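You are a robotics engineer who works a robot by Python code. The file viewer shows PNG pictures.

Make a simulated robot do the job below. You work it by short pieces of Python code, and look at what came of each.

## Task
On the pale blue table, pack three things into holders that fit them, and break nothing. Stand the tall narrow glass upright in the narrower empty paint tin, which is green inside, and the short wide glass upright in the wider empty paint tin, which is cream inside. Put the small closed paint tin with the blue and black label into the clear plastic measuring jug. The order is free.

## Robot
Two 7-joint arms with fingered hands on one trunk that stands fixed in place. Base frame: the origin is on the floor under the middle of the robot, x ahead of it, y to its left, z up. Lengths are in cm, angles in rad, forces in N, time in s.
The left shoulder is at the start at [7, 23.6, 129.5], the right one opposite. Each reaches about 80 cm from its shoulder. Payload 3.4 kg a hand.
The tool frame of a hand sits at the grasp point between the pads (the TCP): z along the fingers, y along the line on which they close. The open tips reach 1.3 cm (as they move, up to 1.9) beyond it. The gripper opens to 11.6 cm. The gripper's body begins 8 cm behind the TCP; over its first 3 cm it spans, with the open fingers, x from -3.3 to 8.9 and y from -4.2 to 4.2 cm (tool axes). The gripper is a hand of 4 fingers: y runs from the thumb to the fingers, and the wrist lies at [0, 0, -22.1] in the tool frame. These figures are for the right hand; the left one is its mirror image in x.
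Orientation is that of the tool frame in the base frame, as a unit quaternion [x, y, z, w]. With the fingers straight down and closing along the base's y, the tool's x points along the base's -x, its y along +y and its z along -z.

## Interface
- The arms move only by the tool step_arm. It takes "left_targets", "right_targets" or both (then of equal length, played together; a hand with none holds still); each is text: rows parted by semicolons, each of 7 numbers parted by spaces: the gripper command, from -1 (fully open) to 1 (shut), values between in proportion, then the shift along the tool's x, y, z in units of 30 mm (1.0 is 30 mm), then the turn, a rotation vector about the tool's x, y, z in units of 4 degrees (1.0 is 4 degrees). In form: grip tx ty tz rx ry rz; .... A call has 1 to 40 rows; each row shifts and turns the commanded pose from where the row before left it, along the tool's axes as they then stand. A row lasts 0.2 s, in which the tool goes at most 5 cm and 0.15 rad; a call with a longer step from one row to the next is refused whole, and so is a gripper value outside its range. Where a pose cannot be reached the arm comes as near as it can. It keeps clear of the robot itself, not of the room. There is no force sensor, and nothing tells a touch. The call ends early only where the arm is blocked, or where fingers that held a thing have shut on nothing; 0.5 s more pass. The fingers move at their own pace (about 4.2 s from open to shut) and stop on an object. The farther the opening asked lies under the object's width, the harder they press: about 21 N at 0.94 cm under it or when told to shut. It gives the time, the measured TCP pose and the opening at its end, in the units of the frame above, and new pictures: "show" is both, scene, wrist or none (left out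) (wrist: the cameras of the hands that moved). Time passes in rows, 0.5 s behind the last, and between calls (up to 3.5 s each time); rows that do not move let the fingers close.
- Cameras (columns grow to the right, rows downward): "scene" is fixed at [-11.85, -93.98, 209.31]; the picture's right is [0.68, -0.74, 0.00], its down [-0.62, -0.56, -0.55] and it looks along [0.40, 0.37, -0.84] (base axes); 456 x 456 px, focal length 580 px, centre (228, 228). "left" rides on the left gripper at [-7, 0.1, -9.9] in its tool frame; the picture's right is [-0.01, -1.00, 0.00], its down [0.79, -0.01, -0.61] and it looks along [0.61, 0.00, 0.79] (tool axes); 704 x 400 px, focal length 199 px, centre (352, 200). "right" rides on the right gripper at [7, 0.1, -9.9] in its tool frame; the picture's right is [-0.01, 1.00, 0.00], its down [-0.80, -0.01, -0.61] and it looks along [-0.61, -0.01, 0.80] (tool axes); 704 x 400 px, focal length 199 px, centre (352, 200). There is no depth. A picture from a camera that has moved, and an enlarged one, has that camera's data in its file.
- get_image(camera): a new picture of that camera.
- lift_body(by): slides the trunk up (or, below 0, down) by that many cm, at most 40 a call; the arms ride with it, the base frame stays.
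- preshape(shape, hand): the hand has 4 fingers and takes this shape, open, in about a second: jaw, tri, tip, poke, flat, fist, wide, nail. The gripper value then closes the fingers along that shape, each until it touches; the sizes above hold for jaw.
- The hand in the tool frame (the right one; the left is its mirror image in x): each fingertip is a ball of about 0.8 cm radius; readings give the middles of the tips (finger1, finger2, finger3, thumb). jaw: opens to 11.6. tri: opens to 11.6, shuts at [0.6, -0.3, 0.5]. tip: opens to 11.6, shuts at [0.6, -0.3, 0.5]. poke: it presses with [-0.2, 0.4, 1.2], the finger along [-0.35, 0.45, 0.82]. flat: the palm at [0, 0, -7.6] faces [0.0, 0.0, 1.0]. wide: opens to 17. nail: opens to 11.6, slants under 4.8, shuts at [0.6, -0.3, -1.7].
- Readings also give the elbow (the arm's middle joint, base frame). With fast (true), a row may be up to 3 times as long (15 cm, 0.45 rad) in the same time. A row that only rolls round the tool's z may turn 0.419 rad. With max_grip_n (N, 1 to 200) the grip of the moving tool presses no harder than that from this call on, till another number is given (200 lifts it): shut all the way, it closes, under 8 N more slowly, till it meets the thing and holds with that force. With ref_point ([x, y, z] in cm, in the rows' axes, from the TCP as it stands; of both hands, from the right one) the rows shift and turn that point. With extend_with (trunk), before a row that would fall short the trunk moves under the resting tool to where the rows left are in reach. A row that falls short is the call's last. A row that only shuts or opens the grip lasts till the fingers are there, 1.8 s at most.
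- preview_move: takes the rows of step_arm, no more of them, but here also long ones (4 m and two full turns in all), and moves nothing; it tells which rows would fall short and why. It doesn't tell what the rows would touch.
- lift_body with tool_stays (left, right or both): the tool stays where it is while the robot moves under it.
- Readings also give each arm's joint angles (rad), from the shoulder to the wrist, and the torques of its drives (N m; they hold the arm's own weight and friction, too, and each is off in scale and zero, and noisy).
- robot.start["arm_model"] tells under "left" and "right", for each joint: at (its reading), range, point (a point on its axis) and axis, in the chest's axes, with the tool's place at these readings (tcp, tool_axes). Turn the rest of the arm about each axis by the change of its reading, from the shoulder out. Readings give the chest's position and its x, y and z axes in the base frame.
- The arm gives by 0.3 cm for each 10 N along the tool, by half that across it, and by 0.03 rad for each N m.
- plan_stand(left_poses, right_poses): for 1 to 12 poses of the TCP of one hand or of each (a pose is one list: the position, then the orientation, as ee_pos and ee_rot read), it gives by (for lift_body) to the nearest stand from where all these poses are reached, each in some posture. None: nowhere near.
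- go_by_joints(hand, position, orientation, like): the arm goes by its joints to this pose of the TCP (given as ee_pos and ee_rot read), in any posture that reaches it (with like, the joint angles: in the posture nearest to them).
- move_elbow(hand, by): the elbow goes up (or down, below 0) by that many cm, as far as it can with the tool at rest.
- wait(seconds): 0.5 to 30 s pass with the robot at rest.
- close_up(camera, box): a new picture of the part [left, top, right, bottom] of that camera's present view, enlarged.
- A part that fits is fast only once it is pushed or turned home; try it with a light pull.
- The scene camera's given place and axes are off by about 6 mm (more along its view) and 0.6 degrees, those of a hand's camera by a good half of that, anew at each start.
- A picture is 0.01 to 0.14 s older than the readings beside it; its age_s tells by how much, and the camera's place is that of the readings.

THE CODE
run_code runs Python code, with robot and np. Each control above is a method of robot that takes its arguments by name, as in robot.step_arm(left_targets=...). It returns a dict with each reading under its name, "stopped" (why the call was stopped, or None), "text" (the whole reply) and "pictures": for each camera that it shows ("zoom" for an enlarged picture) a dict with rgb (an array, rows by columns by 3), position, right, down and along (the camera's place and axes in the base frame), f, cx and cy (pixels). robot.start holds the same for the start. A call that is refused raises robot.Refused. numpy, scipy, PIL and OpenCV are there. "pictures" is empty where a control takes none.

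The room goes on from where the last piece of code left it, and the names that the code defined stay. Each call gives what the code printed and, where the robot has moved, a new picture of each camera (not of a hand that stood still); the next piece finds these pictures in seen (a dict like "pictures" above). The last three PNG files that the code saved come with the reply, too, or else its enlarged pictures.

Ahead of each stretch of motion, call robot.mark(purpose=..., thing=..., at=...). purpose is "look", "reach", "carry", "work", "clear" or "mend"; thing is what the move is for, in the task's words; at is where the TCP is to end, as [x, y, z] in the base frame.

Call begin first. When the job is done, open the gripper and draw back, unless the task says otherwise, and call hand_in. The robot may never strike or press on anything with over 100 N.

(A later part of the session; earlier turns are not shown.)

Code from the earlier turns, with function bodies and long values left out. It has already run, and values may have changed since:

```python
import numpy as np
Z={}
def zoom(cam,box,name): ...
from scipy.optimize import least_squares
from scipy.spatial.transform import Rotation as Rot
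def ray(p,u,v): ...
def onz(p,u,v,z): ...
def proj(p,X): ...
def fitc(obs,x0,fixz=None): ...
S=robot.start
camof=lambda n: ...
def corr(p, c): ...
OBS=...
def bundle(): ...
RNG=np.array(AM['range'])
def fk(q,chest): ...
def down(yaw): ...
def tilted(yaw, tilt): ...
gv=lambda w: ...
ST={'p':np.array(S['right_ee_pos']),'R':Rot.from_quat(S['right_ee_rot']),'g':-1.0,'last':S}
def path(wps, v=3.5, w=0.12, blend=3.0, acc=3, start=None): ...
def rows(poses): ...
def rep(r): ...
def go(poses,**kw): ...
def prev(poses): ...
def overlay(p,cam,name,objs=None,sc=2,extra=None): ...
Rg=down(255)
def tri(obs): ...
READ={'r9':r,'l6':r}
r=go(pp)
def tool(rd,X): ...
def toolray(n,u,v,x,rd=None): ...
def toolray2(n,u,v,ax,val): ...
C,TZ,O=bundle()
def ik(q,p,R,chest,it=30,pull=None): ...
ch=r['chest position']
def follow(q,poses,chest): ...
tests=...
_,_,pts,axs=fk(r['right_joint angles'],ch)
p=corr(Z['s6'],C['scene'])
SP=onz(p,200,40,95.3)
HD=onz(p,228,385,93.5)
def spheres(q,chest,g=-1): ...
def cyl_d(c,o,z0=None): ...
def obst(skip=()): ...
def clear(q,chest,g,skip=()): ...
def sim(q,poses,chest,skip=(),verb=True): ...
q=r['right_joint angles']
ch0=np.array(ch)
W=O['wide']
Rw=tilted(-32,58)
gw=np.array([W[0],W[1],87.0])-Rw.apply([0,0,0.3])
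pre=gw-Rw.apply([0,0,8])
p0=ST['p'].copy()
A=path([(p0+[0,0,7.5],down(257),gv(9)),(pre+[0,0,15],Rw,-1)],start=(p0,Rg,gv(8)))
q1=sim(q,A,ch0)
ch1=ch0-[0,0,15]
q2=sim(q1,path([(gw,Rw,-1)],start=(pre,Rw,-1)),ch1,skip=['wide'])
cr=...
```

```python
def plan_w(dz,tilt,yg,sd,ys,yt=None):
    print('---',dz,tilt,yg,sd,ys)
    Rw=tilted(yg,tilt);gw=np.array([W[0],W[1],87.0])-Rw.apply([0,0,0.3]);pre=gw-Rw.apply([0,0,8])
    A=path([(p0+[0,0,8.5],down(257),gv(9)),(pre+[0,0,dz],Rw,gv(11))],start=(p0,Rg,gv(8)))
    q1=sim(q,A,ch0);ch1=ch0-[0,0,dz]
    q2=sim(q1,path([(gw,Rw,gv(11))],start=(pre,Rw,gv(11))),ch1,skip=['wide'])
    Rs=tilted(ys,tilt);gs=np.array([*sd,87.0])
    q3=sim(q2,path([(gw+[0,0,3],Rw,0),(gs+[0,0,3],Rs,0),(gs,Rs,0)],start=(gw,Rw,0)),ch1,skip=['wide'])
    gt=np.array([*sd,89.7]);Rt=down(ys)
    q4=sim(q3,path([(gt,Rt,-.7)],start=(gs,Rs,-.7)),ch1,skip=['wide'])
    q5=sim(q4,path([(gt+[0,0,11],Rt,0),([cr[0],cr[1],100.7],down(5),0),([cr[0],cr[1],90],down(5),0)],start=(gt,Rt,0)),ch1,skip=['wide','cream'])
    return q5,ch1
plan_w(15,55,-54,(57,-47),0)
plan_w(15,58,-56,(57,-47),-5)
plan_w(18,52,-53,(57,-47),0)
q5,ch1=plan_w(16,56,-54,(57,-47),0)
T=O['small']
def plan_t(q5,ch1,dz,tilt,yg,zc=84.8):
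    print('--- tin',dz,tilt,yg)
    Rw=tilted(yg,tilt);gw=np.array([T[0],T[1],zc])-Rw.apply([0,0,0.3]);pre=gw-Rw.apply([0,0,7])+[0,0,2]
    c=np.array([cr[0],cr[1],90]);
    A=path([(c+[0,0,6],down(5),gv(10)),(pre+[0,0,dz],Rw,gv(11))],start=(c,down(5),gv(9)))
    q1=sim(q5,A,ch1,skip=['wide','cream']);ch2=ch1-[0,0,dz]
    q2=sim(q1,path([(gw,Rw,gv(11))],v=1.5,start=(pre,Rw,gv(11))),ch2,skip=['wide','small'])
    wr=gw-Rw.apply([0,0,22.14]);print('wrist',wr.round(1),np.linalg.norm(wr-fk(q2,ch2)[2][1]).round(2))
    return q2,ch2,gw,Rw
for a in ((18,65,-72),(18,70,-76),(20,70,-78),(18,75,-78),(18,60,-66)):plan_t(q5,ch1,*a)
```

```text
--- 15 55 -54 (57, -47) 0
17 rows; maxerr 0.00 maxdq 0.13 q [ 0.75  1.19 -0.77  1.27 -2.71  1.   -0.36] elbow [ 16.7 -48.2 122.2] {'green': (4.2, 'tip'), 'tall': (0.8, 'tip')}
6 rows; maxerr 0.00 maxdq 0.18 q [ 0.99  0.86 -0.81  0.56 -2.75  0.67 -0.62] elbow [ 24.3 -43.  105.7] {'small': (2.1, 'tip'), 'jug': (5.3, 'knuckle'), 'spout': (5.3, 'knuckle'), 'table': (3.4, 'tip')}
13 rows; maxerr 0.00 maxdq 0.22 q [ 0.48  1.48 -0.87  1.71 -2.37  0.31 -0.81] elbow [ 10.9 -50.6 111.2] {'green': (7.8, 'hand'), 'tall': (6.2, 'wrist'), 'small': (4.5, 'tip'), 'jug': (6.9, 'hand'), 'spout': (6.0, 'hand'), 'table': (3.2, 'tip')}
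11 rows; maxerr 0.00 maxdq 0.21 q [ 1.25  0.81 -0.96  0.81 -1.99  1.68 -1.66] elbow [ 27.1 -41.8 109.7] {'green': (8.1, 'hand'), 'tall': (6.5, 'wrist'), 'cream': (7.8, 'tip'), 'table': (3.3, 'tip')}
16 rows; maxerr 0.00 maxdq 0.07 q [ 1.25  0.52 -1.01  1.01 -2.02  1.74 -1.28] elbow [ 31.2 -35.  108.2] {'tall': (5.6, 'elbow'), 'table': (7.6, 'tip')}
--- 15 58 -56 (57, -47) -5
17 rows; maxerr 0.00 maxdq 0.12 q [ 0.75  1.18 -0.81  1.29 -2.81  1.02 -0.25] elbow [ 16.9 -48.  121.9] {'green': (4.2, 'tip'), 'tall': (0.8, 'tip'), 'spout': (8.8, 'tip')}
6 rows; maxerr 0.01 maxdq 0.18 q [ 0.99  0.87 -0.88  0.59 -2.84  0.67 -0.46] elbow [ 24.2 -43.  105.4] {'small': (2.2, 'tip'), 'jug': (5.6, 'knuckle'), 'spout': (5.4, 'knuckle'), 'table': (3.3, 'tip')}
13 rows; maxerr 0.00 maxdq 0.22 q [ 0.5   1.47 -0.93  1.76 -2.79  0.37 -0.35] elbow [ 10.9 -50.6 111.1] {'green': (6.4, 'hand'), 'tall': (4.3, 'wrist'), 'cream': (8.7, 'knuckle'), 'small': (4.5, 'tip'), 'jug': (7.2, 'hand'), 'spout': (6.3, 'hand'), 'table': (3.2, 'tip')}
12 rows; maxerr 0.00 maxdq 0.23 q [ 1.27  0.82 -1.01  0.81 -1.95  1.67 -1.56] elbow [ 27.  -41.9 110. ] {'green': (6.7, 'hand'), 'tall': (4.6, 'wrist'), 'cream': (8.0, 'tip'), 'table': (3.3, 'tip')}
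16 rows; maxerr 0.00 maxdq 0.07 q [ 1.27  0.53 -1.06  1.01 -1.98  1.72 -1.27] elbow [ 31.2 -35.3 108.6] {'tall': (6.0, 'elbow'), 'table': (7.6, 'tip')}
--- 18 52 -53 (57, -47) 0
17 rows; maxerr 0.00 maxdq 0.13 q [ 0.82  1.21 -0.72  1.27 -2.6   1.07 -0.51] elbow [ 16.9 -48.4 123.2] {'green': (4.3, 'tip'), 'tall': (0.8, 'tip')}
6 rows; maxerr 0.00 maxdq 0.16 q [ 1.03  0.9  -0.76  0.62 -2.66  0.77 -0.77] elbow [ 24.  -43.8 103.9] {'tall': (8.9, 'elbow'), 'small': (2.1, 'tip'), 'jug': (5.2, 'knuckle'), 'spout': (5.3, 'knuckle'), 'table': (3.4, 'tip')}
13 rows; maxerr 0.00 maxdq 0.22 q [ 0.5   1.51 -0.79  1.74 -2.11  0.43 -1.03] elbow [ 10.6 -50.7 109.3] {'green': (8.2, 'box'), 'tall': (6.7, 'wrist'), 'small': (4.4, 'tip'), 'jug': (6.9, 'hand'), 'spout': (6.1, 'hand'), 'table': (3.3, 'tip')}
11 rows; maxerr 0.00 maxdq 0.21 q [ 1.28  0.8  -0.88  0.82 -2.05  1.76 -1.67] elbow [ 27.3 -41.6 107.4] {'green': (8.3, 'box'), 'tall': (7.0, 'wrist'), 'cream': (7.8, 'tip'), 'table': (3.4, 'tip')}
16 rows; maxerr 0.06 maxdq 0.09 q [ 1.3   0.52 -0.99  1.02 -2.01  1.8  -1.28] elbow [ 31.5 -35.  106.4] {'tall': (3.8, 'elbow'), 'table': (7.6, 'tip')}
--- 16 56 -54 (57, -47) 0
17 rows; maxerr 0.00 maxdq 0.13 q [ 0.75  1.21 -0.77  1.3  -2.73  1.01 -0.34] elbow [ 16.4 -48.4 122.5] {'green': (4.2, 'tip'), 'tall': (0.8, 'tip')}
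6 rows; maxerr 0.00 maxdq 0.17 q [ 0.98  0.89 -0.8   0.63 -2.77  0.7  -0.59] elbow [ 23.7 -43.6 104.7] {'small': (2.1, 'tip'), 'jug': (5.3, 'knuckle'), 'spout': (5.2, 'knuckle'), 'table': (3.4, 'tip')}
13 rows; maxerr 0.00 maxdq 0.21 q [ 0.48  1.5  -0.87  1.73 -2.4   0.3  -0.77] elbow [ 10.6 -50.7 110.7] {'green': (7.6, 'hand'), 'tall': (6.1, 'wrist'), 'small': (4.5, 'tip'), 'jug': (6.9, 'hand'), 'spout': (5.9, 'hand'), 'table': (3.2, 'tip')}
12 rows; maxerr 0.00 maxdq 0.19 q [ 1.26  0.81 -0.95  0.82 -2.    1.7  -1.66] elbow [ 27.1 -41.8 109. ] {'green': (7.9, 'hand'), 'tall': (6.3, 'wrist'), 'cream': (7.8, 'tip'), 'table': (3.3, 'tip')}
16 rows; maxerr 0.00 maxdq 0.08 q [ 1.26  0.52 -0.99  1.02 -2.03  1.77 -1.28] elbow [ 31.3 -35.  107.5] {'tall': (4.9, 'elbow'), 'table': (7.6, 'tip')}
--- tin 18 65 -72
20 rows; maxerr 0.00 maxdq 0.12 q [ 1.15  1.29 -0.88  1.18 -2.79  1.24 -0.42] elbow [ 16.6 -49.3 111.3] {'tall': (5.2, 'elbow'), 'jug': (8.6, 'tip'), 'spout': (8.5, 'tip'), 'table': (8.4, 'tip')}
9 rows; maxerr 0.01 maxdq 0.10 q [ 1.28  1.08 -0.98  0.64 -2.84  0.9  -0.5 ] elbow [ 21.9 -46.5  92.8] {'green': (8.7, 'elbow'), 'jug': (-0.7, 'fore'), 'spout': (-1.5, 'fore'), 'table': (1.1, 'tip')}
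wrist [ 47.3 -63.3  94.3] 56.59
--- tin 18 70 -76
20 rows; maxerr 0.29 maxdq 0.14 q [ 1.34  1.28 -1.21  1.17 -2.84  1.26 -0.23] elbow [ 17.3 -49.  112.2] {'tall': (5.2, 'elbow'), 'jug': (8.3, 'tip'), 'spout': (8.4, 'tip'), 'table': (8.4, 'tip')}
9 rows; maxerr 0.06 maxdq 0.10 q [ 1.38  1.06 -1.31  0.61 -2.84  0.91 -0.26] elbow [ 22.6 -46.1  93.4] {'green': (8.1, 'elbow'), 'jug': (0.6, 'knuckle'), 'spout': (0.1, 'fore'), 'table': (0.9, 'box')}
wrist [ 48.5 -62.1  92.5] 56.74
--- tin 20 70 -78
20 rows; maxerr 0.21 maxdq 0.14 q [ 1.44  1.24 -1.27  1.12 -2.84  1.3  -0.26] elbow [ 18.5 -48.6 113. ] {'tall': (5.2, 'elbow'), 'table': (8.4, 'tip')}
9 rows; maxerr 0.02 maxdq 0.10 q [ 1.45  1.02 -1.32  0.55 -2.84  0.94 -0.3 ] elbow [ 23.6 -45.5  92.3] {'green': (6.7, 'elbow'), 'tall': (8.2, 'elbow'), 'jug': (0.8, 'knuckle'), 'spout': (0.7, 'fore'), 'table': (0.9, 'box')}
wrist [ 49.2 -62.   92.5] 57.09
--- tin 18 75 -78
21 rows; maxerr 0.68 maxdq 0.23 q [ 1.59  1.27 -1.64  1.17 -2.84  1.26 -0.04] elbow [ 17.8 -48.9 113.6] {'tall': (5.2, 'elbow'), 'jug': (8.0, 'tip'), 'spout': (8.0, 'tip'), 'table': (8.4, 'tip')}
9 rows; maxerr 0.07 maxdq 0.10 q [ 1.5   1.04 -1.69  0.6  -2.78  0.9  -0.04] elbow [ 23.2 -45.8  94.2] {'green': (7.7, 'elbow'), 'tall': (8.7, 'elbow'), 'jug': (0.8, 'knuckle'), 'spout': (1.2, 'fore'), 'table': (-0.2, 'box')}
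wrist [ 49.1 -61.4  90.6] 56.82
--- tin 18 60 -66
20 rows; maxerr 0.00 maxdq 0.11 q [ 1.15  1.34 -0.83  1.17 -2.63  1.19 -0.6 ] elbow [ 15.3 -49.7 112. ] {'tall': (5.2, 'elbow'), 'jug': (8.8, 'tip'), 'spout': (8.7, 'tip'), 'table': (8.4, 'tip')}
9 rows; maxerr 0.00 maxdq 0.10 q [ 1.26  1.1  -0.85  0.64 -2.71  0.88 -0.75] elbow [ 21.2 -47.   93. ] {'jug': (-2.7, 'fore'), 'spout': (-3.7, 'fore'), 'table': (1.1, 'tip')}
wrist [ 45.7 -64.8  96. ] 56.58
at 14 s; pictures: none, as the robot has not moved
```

```python
p0=ST['p'].copy()
robot.mark(purpose='clear',thing='tall narrow glass',at=list(p0+[0,0,5]))
pp=[(p0,Rg,gv(7.0))]+path([(p0+[0,0,5],Rg,gv(9.3))],start=(p0,Rg,gv(7.0)),v=2.5,acc=2)
r=go(pp)
dz=16;Rw=tilted(-54,55);gw=np.array([W[0],W[1],87.0])-Rw.apply([0,0,0.3]);pre=gw-Rw.apply([0,0,8.5])
robot.mark(purpose='reach',thing='short wide glass',at=list(gw))
pp=path([(p0+[1,-1.5,8.5],down(259),gv(10)),(pre+[0,0,dz],Rw,gv(11.2))],v=4,w=0.13)
sim(r['right_joint angles'],pp,r['chest position'])
pr=prev(pp)
if 'every row is in reach' in pr['text']:
    r=go(pp)
    overlay(robot.get_image(camera='right')['pictures']['right'],'right','o1')
```

```text
t 16.6 stopped None pos [37.33, -32.95, 98.8] err [-0.2  0.  -0.1] [0.    0.    0.001] w 9.24 
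 q [0.415, 1.351, -0.621, 2.149, -1.85, 1.52, 0.955] tau [4.98, 7.25, 4.29, 1.04, -0.02, 0.25, -0.04] 
 elbow [12.05, -49.92, 123.76] chest [0.27, -0.22, 129.56] 
 tips [[1.9, 5.42, 0.42], [-1.94, 5.36, 0.49], [-1.91, -5.33, 0.51], [1.86, -5.48, 0.49]]
14 rows; maxerr 0.00 maxdq 0.14 q [ 0.75  1.22 -0.76  1.31 -2.7   1.04 -0.36] elbow [ 16.3 -48.6 122.7] {'tall': (2.8, 'tip')}
14 every row is in reach
right fingertips at the last pose, as now bent (base frame): [[53.7, -70.5, 109.3], [52.5, -68.8, 106.1], [61.2, -62.4, 106.1], [62.5, -64.1, 109.2]]
t 19.9 stopped None pos [57.13, -66.19, 108.06] err [-0.13 -0.    0.01] [ 0.004  0.003 -0.002] w 11.02 
 q [0.74, 1.236, -0.75, 1.346, -2.686, 1.047, -0.356] tau [6.56, 8.8, 4.76, 1.22, -0.67, -0.22, -0.05] 
 elbow [16.07, -49.0, 123.02] chest [0.33, -0.24, 129.49] 
 tips [[1.91, 6.48, 0.36], [-1.9, 6.37, 0.5], [-1.89, -6.44, 0.5], [1.76, -6.41, 0.34]]
at 20 s; pictures: scene, right, o1.png
```

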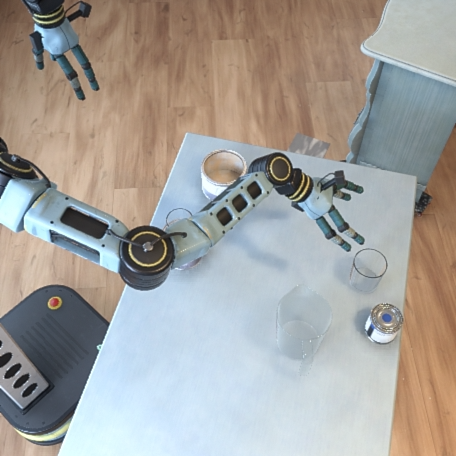

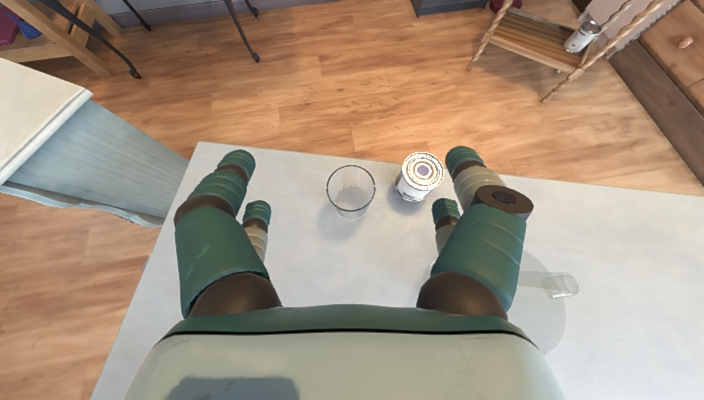

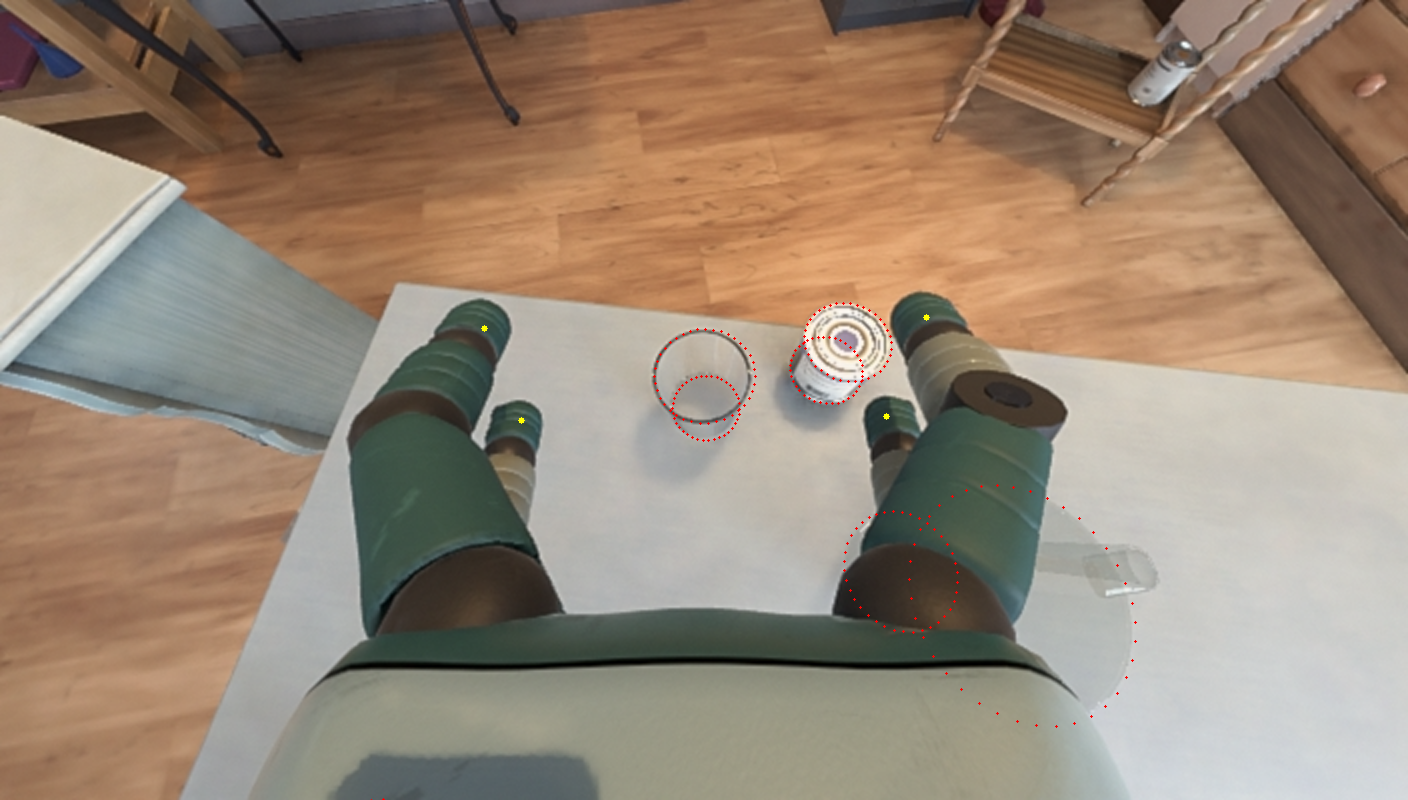

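```python
zoom('right',[310,140,460,230],'r11');READ['r11']=r
print(clear(r['right_joint angles'],np.array(r['chest position'])-[0,0,16],ST['g']))
r=robot.lift_body(by=-16);ST['p']=ST['p']-[0,0,16];rep(r)
zoom('right',[280,110,480,240],'r12');READ['r12']=r
overlay(Z['r12'],'right','o1')
```

```text
r11 (400, 704, 3) {'position': array([ 54.75, -62.99, 119.52]), 'right': array([-0.8116, -0.5842, -0.0085]), 'down': array([-0.556 ,  0.7766, -0.2961]), 'along': array([ 0.1796, -0.2356, -0.9551]), 'f': 885.0, 'cx': 205.3, 'cy': 266.7, 'age_s': 0.035}
{'green': (16.3, 'fore'), 'tall': (13.0, 'fore'), 'cream': (22.5, 'wrist'), 'wide': (5.0, 'tip'), 'small': (8.9, 'tip'), 'jug': (4.8, 'knuckle'), 'spout': (4.4, 'knuckle'), 'handle': (18.9, 'knuckle'), 'table': (8.6, 'tip')}
t 22.4 stopped None pos [57.02, -66.2, 92.14] err [-0.24 -0.01  0.09] [0.007 0.    0.   ] w 11.02 
 q [0.759, 1.246, -0.78, 1.349, -2.677, 1.045, -0.347] tau [7.23, 8.53, 4.7, 0.82, -0.63, -0.21, -0.05] 
 elbow [16.0, -48.84, 106.89] chest [0.25, -0.16, 113.4] 
 tips [[1.91, 6.48, 0.36], [-1.9, 6.37, 0.5], [-1.89, -6.44, 0.5], [1.76, -6.41, 0.34]]
r12 (400, 704, 3) {'position': array([ 54.58, -63.09, 103.46]), 'right': array([-0.8104, -0.5857, -0.0106]), 'down': array([-0.5564,  0.7752, -0.2993]), 'along': array([ 0.1835, -0.2367, -0.9542]), 'f': 612.7, 'cx': 265.8, 'cy': 276.9, 'age_s': 0.022}
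at 22 s; pictures: scene, right, left, r11.png, r12.png, o1.png
```

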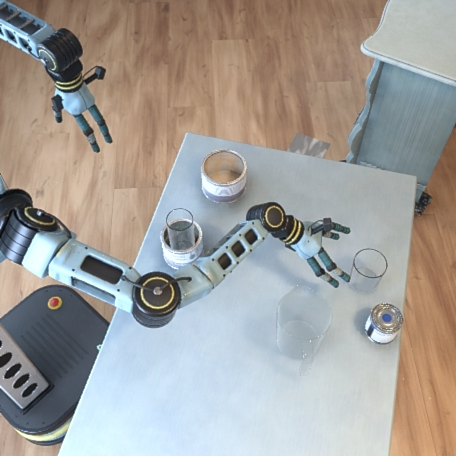

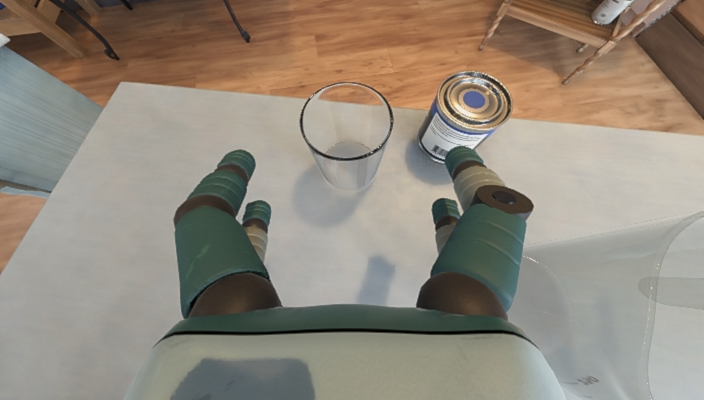

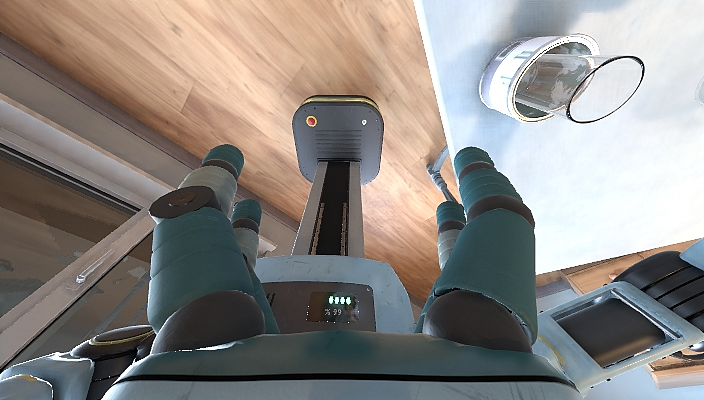

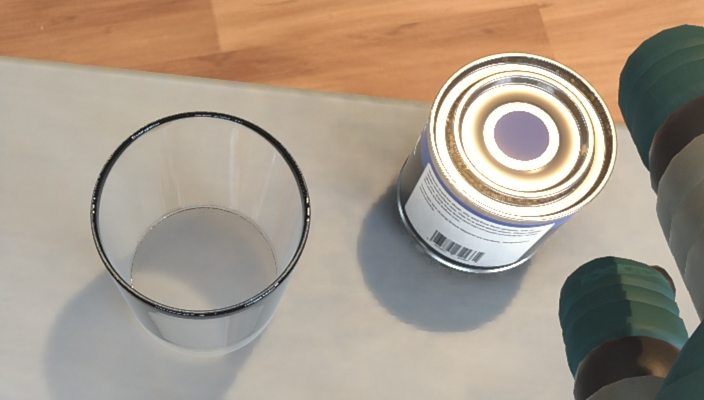

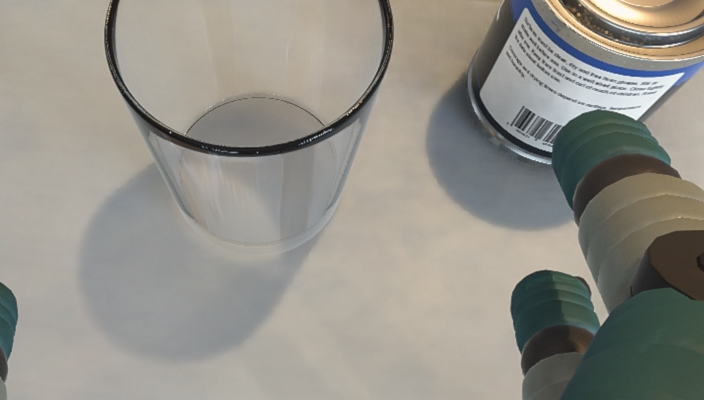

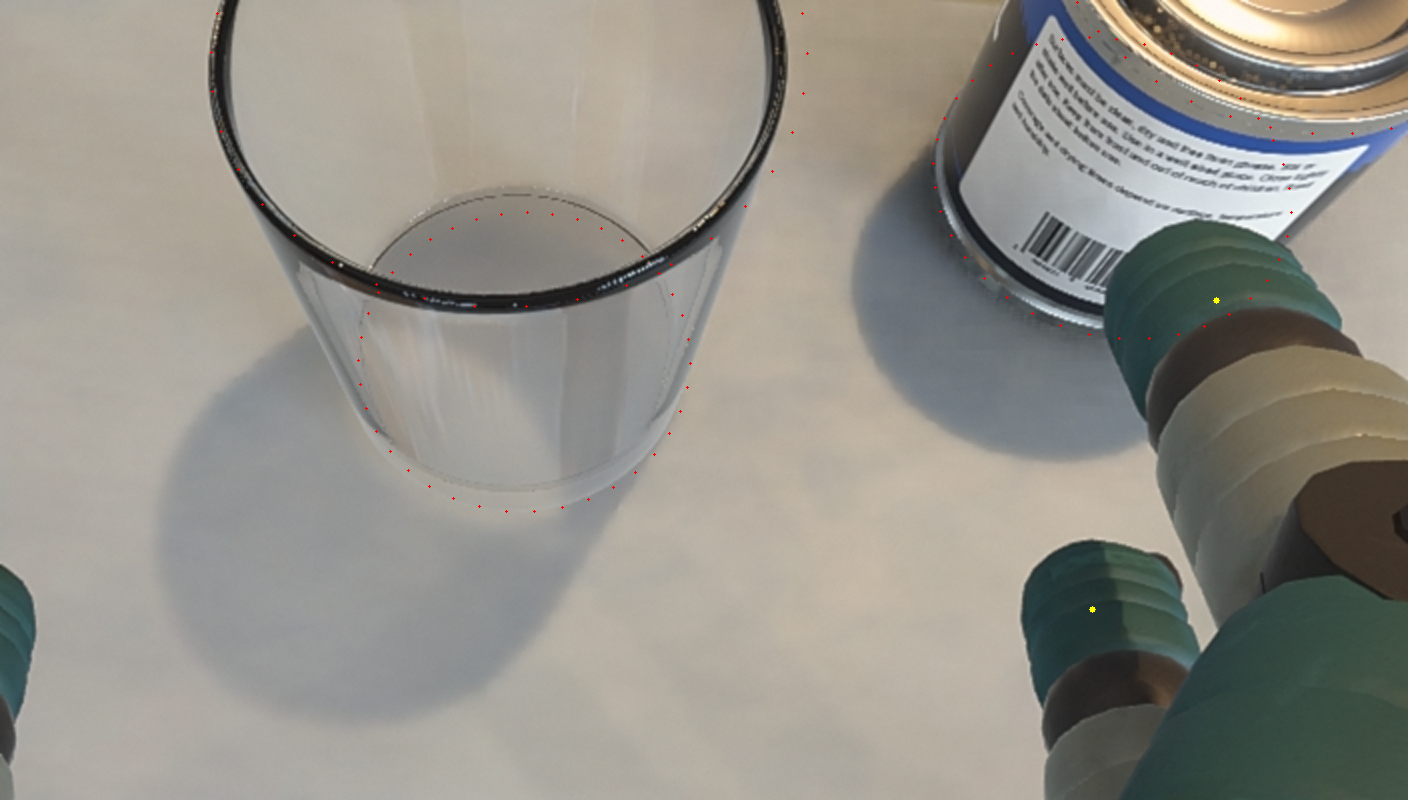

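```python
zoom('right',[285,60,525,200],'r13');READ['r13']=r
from scipy.ndimage import map_coordinates,gaussian_filter
def rim_pts(n,c,search=0.6,mode='dark',N=48):
    # outer edge of a dark glass rim near the circle c=(x,y,z,r)
    p=corr(Z[n],C[camof(n)]);G=gaussian_filter(Z[n]['rgb'].astype(float).mean(2),0.8);out=[]
    for a in np.linspace(0,2*np.pi,N,endpoint=False):
        rr=np.linspace(c[3]-search,c[3]+search,120);uv=proj(p,np.stack([c[0]+rr*np.cos(a),c[1]+rr*np.sin(a),c[2]+0*rr],1))
        if uv.min()<1 or uv[:,0].max()>G.shape[1]-2 or uv[:,1].max()>G.shape[0]-2:continue
        v=map_coordinates(G,[uv[:,1]-.5,uv[:,0]-.5],order=1);i=v.argmin()
        if i>105 or i<5:continue
        gr=np.gradient(v);j=i+gr[i:i+35].argmax()
        if v[i:].max()-v[i]>40:out.append(tuple(uv[j]))
    return out
def fit2(obs,x0,fix={}):
    x0=np.array(x0,float);P={n:corr(Z[n],C[camof(n)]) for n,_ in obs}
    def res(x):
        x=x.copy()
        for k,v in fix.items():x[k]=v
        return np.array([np.hypot(*(onz(P[n],u,v,x[2])[:2]-x[:2]))-x[3] for n,pts in obs for u,v in pts])
    s=least_squares(res,x0,loss='cauchy',f_scale=0.05)
    for k,v in fix.items():s.x[k]=v
    print(s.x.round(2),'n',len(s.fun),'med',np.median(np.abs(s.fun)).round(3));return s.x
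a=rim_pts('r11',W);b=rim_pts('r13',W)
for z in(89.6,90.1):
    fit2([('r11',a)],W[:4],{2:z});fit2([('r13',b)],W[:4],{2:z})
x=fit2([('r11',a),('r13',b)],W[:4])
```

```text
r13 (400, 704, 3) {'position': array([ 54.58, -63.09, 103.46]), 'right': array([-0.8104, -0.5857, -0.0106]), 'down': array([-0.5564,  0.7752, -0.2993]), 'along': array([ 0.1835, -0.2367, -0.9542]), 'f': 568.9, 'cx': 200.6, 'cy': 400.0, 'age_s': 0.022}
[ 61.81 -72.    89.6    4.01] n 48 med 0.014
[ 61.78 -72.12  89.6    4.04] n 48 med 0.028
[ 61.69 -71.84  90.1    3.94] n 48 med 0.014
[ 61.52 -71.8   90.1    3.9 ] n 48 med 0.028
[ 61.72 -71.95  89.8    4.  ] n 96 med 0.037
at 22 s; pictures: r13.png
```

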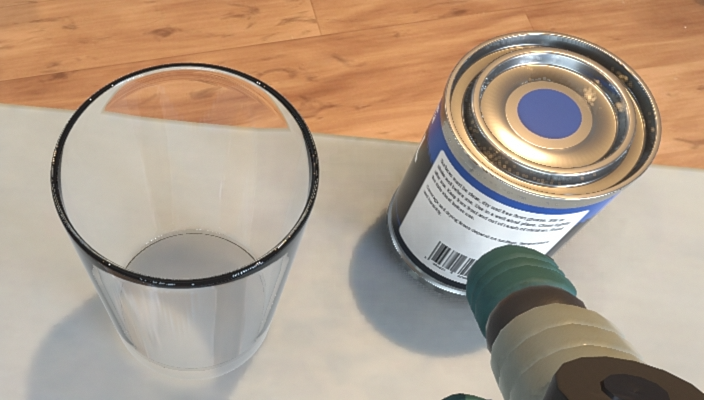

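```python
W[:4]=[61.72,-71.95,89.95,4.0]
ST['p']=ST['p']+[-0.15,0,0.03]
gw=np.array([W[0],W[1],86.7])-Rw.apply([0,0,0.4])
pp=path([(gw,Rw,gv(10.2))],v=2.2)
pp+=[(gw,Rw,1.0)]*2
sim(r['right_joint angles'],pp,r['chest position'],skip=['wide'])
pr=prev(pp)
if 'every row is in reach' in pr['text']:
    r=go(pp,max_grip_n=10)
    zoom('scene',[310,220,420,330],'s11')
```

```text
9 rows; maxerr 0.00 maxdq 0.16 q [ 1.    0.88 -0.82  0.6  -2.74  0.7  -0.63] elbow [ 24.2 -43.3 104.8] {'small': (2.6, 'tip'), 'jug': (5.0, 'knuckle'), 'spout': (4.8, 'knuckle'), 'table': (3.1, 'tip')}
9 every row is in reach
right fingertips at the last pose, as now bent (base frame): [[57.1, -76.6, 88.2], [55.9, -74.9, 85.0], [66.3, -67.3, 85.0], [67.5, -69.0, 88.1]]
t 27.3 stopped None pos [61.56, -71.92, 86.71] err [ 0.03 -0.24 -0.22] [0.007 0.    0.   ] w 6.71 
 q [1.011, 0.909, -0.894, 0.63, -2.697, 0.703, -0.586] tau [9.57, 6.71, 1.99, 1.83, -0.46, -0.17, -0.08] 
 elbow [23.78, -43.63, 105.16] chest [0.31, -0.27, 113.55] 
 tips [[1.82, 4.3, 0.54], [-1.9, 4.28, 0.59], [-1.89, -4.11, 0.46], [1.86, -4.21, 0.36]]
s11 (456, 456, 3) {'position': array([-11.85, -93.98, 209.31]), 'right': array([ 0.6754, -0.7374,  0.    ]), 'down': array([-0.6163, -0.5645, -0.5491]), 'along': array([ 0.4049,  0.3708, -0.8358]), 'f': 2405.9, 'cx': -339.9, 'cy': 33.2, 'age_s': 0.037}
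at 27 s; pictures: scene, right, s11.png
```

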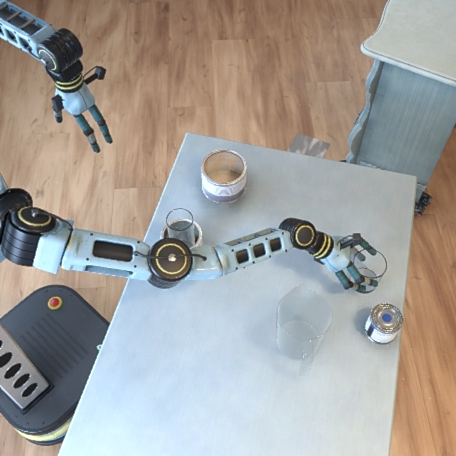

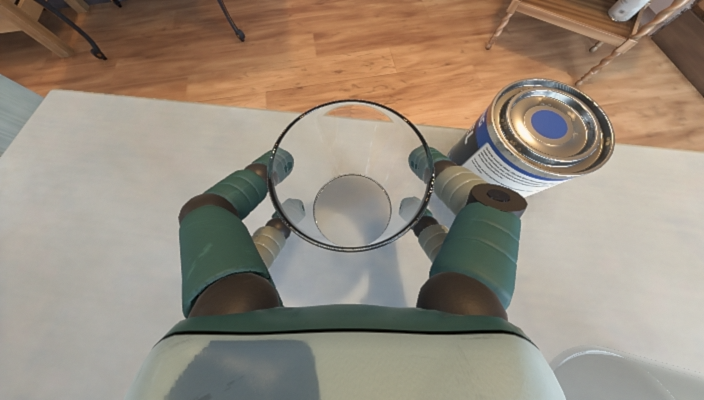

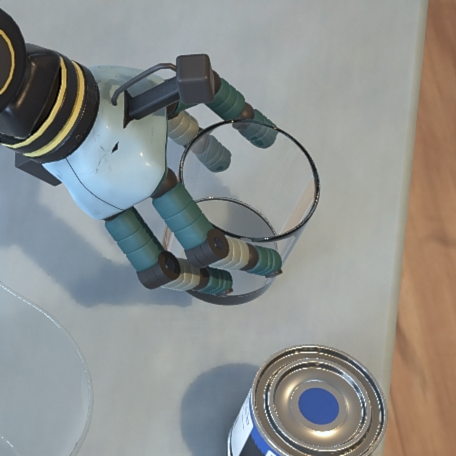

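```python
zoom('right',[255,60,625,270],'r14');READ['r14']=r
Rs=tilted(0,55);gs=np.array([57,-47,gw[2]])-Rs.apply([0,0,0.4])*[1,1,0]
robot.mark(purpose='carry',thing='short wide glass',at=list(gs))
pp=path([(gw+[-0.3,0.5,3],Rw,1),(gs+[0,0,3],Rs,1),(gs+[0,0,0.5],Rs,1)],v=2.6,w=0.1,blend=2)
pp+=[(gs+[0,0,d],Rs,1.0) for d in(0.2,0.0,-0.12)]
sim(r['right_joint angles'],pp,r['chest position'],skip=['wide'])
pr=prev(pp)
if 'every row is in reach' in pr['text']:
    r=go(pp)
    zoom('right',[255,60,625,270],'r15');READ['r15']=r
    zoom('scene',[220,150,330,260],'s12')
```

```text
r14 (400, 704, 3) {'position': array([ 59.1 , -68.72,  98.13]), 'right': array([-0.8117, -0.584 , -0.01  ]), 'down': array([-0.5551,  0.7765, -0.298 ]), 'along': array([ 0.1818, -0.2364, -0.9545]), 'f': 378.9, 'cx': 184.6, 'cy': 266.6, 'age_s': 0.024}
18 rows; maxerr 0.00 maxdq 0.19 q [ 0.59  1.51 -0.99  1.74 -2.38  0.31 -0.77] elbow [ 10.6 -50.8 111.1] {'green': (7.5, 'hand'), 'tall': (6.1, 'wrist'), 'small': (4.6, 'tip'), 'jug': (7.1, 'hand'), 'spout': (6.1, 'hand'), 'table': (3.0, 'tip')}
18 every row is in reach
right fingertips at the last pose, as now bent (base frame): [[58.1, -51.3, 88.1], [55.9, -51.2, 85.0], [55.9, -42.9, 85.0], [57.9, -42.8, 88.1]]
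t 31.1 stopped None pos [56.63, -46.98, 86.81] err [-0.04  0.02  0.  ] [0.003 0.004 0.004] w 6.7 
 q [0.648, 1.529, -1.049, 1.763, -2.389, 0.311, -0.75] tau [5.68, 8.73, 6.65, 0.1, -0.36, -0.72, -0.08] 
 elbow [10.45, -50.89, 111.49] chest [0.27, -0.26, 113.52] 
 tips [[1.82, 4.3, 0.54], [-1.9, 4.28, 0.59], [-1.89, -4.11, 0.46], [1.86, -4.21, 0.36]]
r15 (400, 704, 3) {'position': array([ 52.39, -47.11,  98.26]), 'right': array([-0.0028, -1.    , -0.0098]), 'down': array([-0.9539,  0.0056, -0.2999]), 'along': array([ 0.3   ,  0.0085, -0.9539]), 'f': 378.9, 'cx': 184.6, 'cy': 266.6, 'age_s': 0.043}
s12 (456, 456, 3) {'position': array([-11.85, -93.98, 209.31]), 'right': array([ 0.6754, -0.7374,  0.    ]), 'down': array([-0.6163, -0.5645, -0.5491]), 'along': array([ 0.4049,  0.3708, -0.8358]), 'f': 2405.9, 'cx': 33.2, 'cy': 323.3, 'age_s': 0.023}
at 31 s; pictures: scene, right, r14.png, r15.png, s12.png
```

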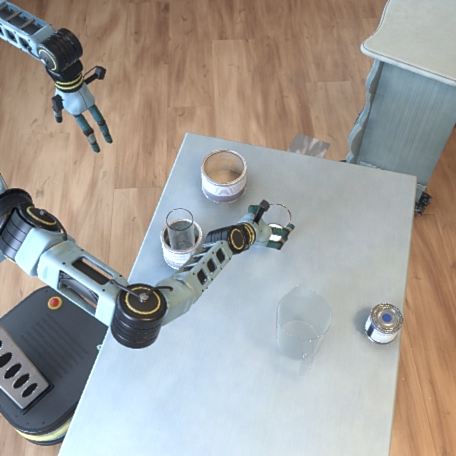

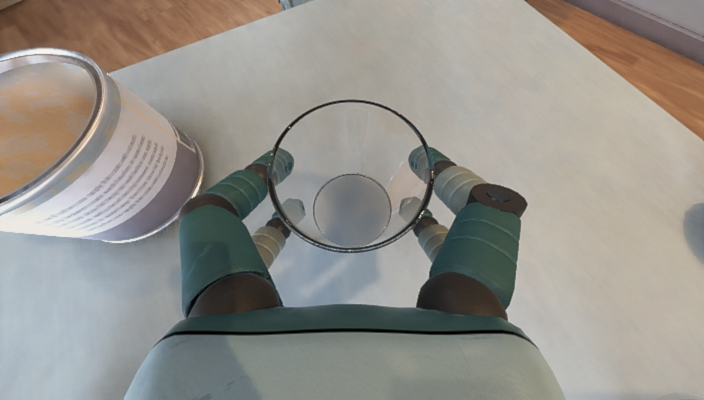

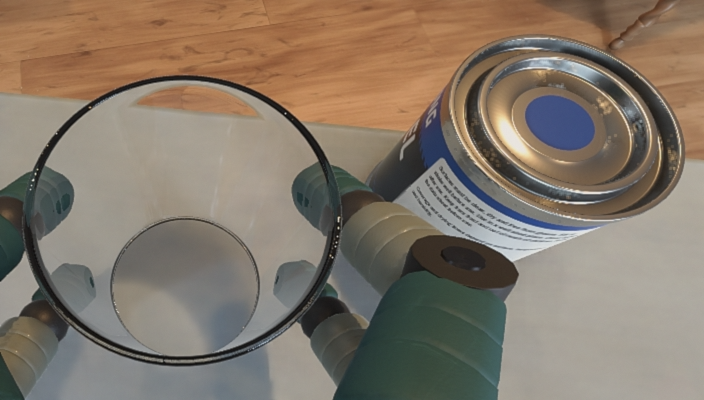

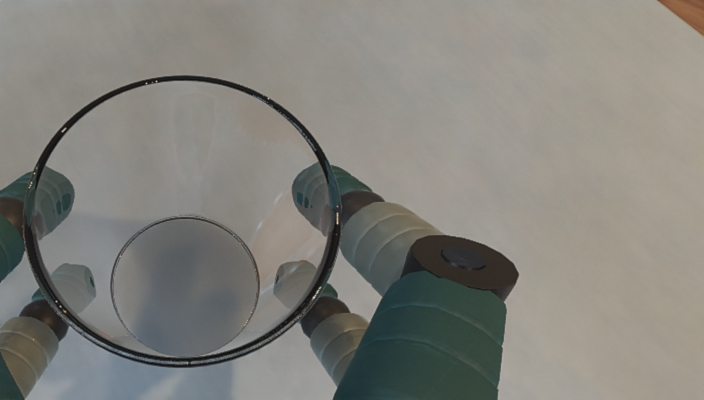

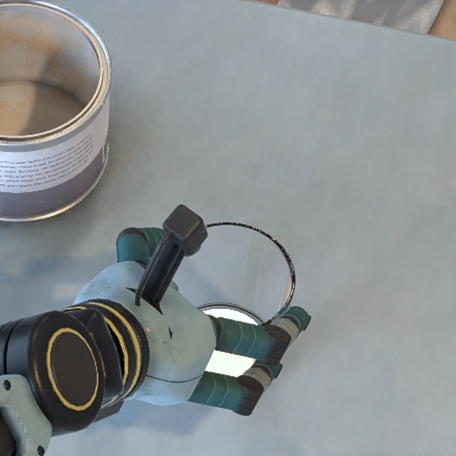

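```python
zoom('right',[0,30,300,260],'r16');READ['r16']=r
W[:2]=[57,-47]
gt=np.array([57,-47,89.8]);Rt=down(0);p0=ST['p']-[0,0,0.08]
robot.mark(purpose='reach',thing='short wide glass',at=list(gt))
pp=[(p0,Rs,1.0),(p0,Rs,gv(9.3))]+path([(gt,Rt,gv(9.3))],start=(p0,Rs,gv(9.3)),w=0.11)
sim(r['right_joint angles'],pp,r['chest position'])
pr=prev(pp)
if 'every row is in reach' in pr['text']:
    r=go(pp)
    zoom('right',[200,130,510,305],'r17');READ['r17']=r
    zoom('scene',[240,170,320,250],'s13');READ['s13']=r
```

```text
r16 (400, 704, 3) {'position': array([ 52.39, -47.11,  98.26]), 'right': array([-0.0028, -1.    , -0.0098]), 'down': array([-0.9539,  0.0056, -0.2999]), 'along': array([ 0.3   ,  0.0085, -0.9539]), 'f': 346.3, 'cx': 612.2, 'cy': 295.7, 'age_s': 0.043}
14 rows; maxerr 0.00 maxdq 0.18 q [ 1.31  0.83 -1.06  0.83 -1.92  1.68 -1.64] elbow [ 27.  -42.2 109.6] {'green': (7.5, 'hand'), 'tall': (6.1, 'wrist'), 'cream': (8.1, 'tip'), 'wide': (-0.7, 'tip'), 'table': (2.9, 'tip')}
14 every row is in reach
right fingertips at the last pose, as now bent (base frame): [[58.8, -51.3, 89.3], [55.0, -51.2, 89.3], [55.0, -42.9, 89.3], [58.7, -42.8, 89.4]]
t 35.7 stopped None pos [57.05, -47.08, 89.7] err [ 0.05 -0.08 -0.1 ] [ 0.     0.    -0.002] w 9.28 
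 q [1.295, 0.848, -1.04, 0.86, -1.922, 1.688, -1.628] tau [9.95, 2.3, 2.86, 1.43, -0.05, 0.02, -0.1] 
 elbow [26.4, -42.32, 109.44] chest [0.28, -0.09, 113.52] 
 tips [[1.91, 5.51, 0.51], [-1.96, 5.42, 0.58], [-1.83, -5.4, 0.55], [1.76, -5.59, 0.54]]
r17 (400, 704, 3) {'position': array([ 64.09, -47.24,  99.65]), 'right': array([-1.01e-02, -1.00e+00, -7.00e-04]), 'down': array([-0.7953,  0.0076,  0.6063]), 'along': array([-0.6062,  0.0067, -0.7953]), 'f': 452.2, 'cx': 345.2, 'cy': 160.3, 'age_s': 0.026}
s13 (456, 456, 3) {'position': array([-11.85, -93.98, 209.31]), 'right': array([ 0.6754, -0.7374,  0.    ]), 'down': array([-0.6163, -0.5645, -0.5491]), 'along': array([ 0.4049,  0.3708, -0.8358]), 'f': 3308.1, 'cx': -68.4, 'cy': 330.6, 'age_s': 0.039}
at 36 s; pictures: scene, right, r16.png, r17.png, s13.png
```

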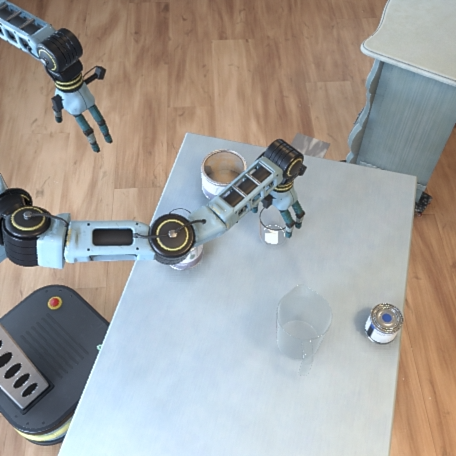

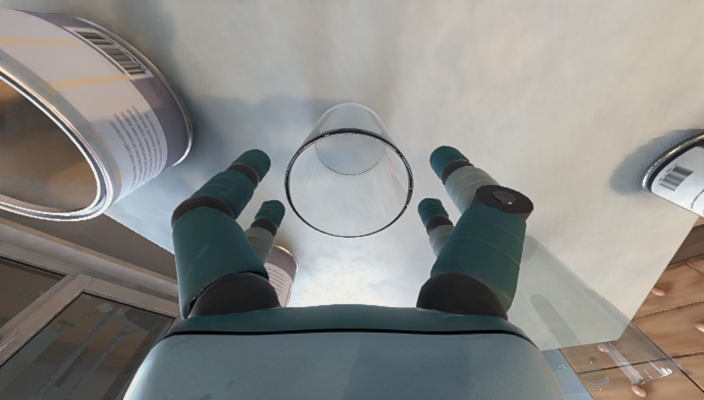

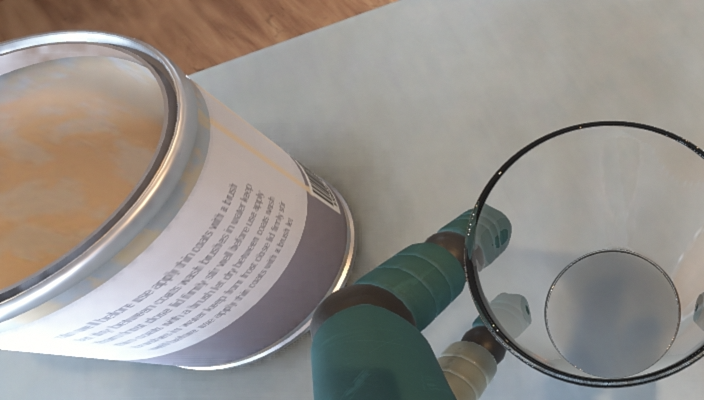

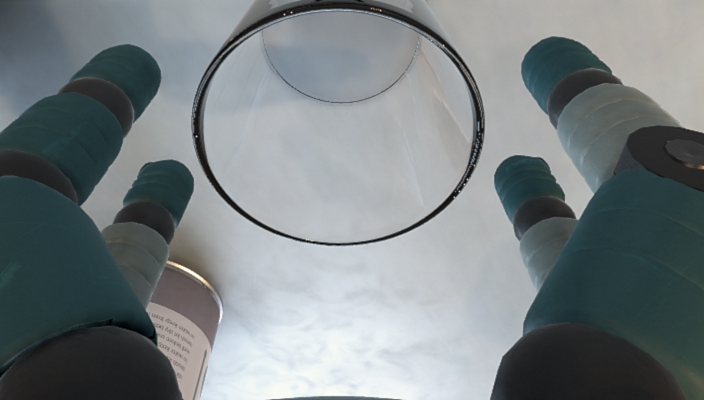

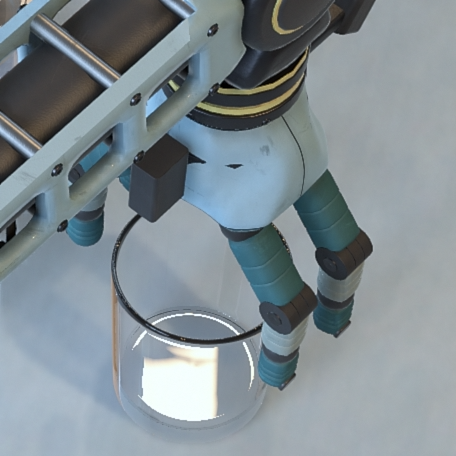

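```python
zoom('right',[215,95,490,250],'r18');READ['r18']=r
zoom('right',[0,0,300,240],'r19');READ['r19']=r
Wold=np.array([61.72,-71.95,89.85,4.0])
RP={'r11':a,'r13':b,'r14':rim_pts('r14',Wold,0.4),'r15':rim_pts('r15',[57.05,-47,89.85,4.0],0.4),'r18':rim_pts('r18',[57.05,-47,89.85,4.0],0.5),'s13':rim_pts('s13',[57.05,-47,89.85,4.0],0.5)}
for n in('r14','r15','r18'):
    x=fit2([(n,RP[n])],Wold if n=='r14' else [57,-47,89.85,4],{3:4.0});print(n,'in tool',tool(READ[n],x[:3]).round(2))
vs=['r11','r13','r14','r15','r18']
def res(x):
    c=x[:6];o=list((c[:3])/0.3)+list((c[3:]-C['right'][3:]*0.7)/0.004)
    for i,n in enumerate(vs):
        e=x[12+6*i:18+6*i];o+=list(e[:3]/0.09)+list(e[3:]/0.002)
        p=corr(corr(Z[n],e),c);cxy=x[6:8] if i<3 else x[8:10]
        o+=[(np.hypot(*(onz(p,u,v,x[10])[:2]-cxy))-x[11])/0.08 for u,v in RP[n]]
    return np.array(o)
s=least_squares(res,np.r_[np.zeros(6),Wold[:2],57,-47,89.85,4,np.zeros(30)],loss='soft_l1')
print(s.x[:12].round(3),np.sqrt(np.diag(np.linalg.inv(s.jac.T@s.jac)))[:12].round(3))
overlay(Z['s13'],'scene','o1',{'w':[*s.x[8:12],3.4]})
overlay(Z['r19'],'right','o2',{'c':O['cream']})
overlay(Z['r18'],'right','o3',{'w':[*s.x[8:12],3.4]})
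```

```text
r18 (400, 704, 3) {'position': array([ 64.09, -47.24,  99.65]), 'right': array([-1.01e-02, -1.00e+00, -7.00e-04]), 'down': array([-0.7953,  0.0076,  0.6063]), 'along': array([-0.6062,  0.0067, -0.7953]), 'f': 509.8, 'cx': 350.7, 'cy': 270.4, 'age_s': 0.026}
r19 (400, 704, 3) {'position': array([ 64.09, -47.24,  99.65]), 'right': array([-1.01e-02, -1.00e+00, -7.00e-04]), 'down': array([-0.7953,  0.0076,  0.6063]), 'along': array([-0.6062,  0.0067, -0.7953]), 'f': 331.9, 'cx': 586.7, 'cy': 333.3, 'age_s': 0.026}
[ 61.64 -72.09  89.67   4.  ] n 39 med 0.011
r14 in tool [ 2.52  0.03 -1.56]
[ 56.64 -47.05  89.81   4.  ] n 19 med 0.013
r15 in tool [ 2.45  0.06 -1.72]
[ 56.83 -47.04  89.76   4.  ] n 48 med 0.006
r18 in tool [-0.22 -0.04 -0.06]
[ 1.0000e-03  8.6000e-02 -8.0000e-03  5.0000e-03 -2.0000e-03  5.0000e-03
  6.1832e+01 -7.2085e+01  5.6822e+01 -4.6949e+01  8.9539e+01  3.9770e+00] [0.3   0.134 0.157 0.003 0.003 0.004 0.269 0.221 0.132 0.311 0.134 0.028]
at 36 s; pictures: o1.png, o2.png, o3.png
```

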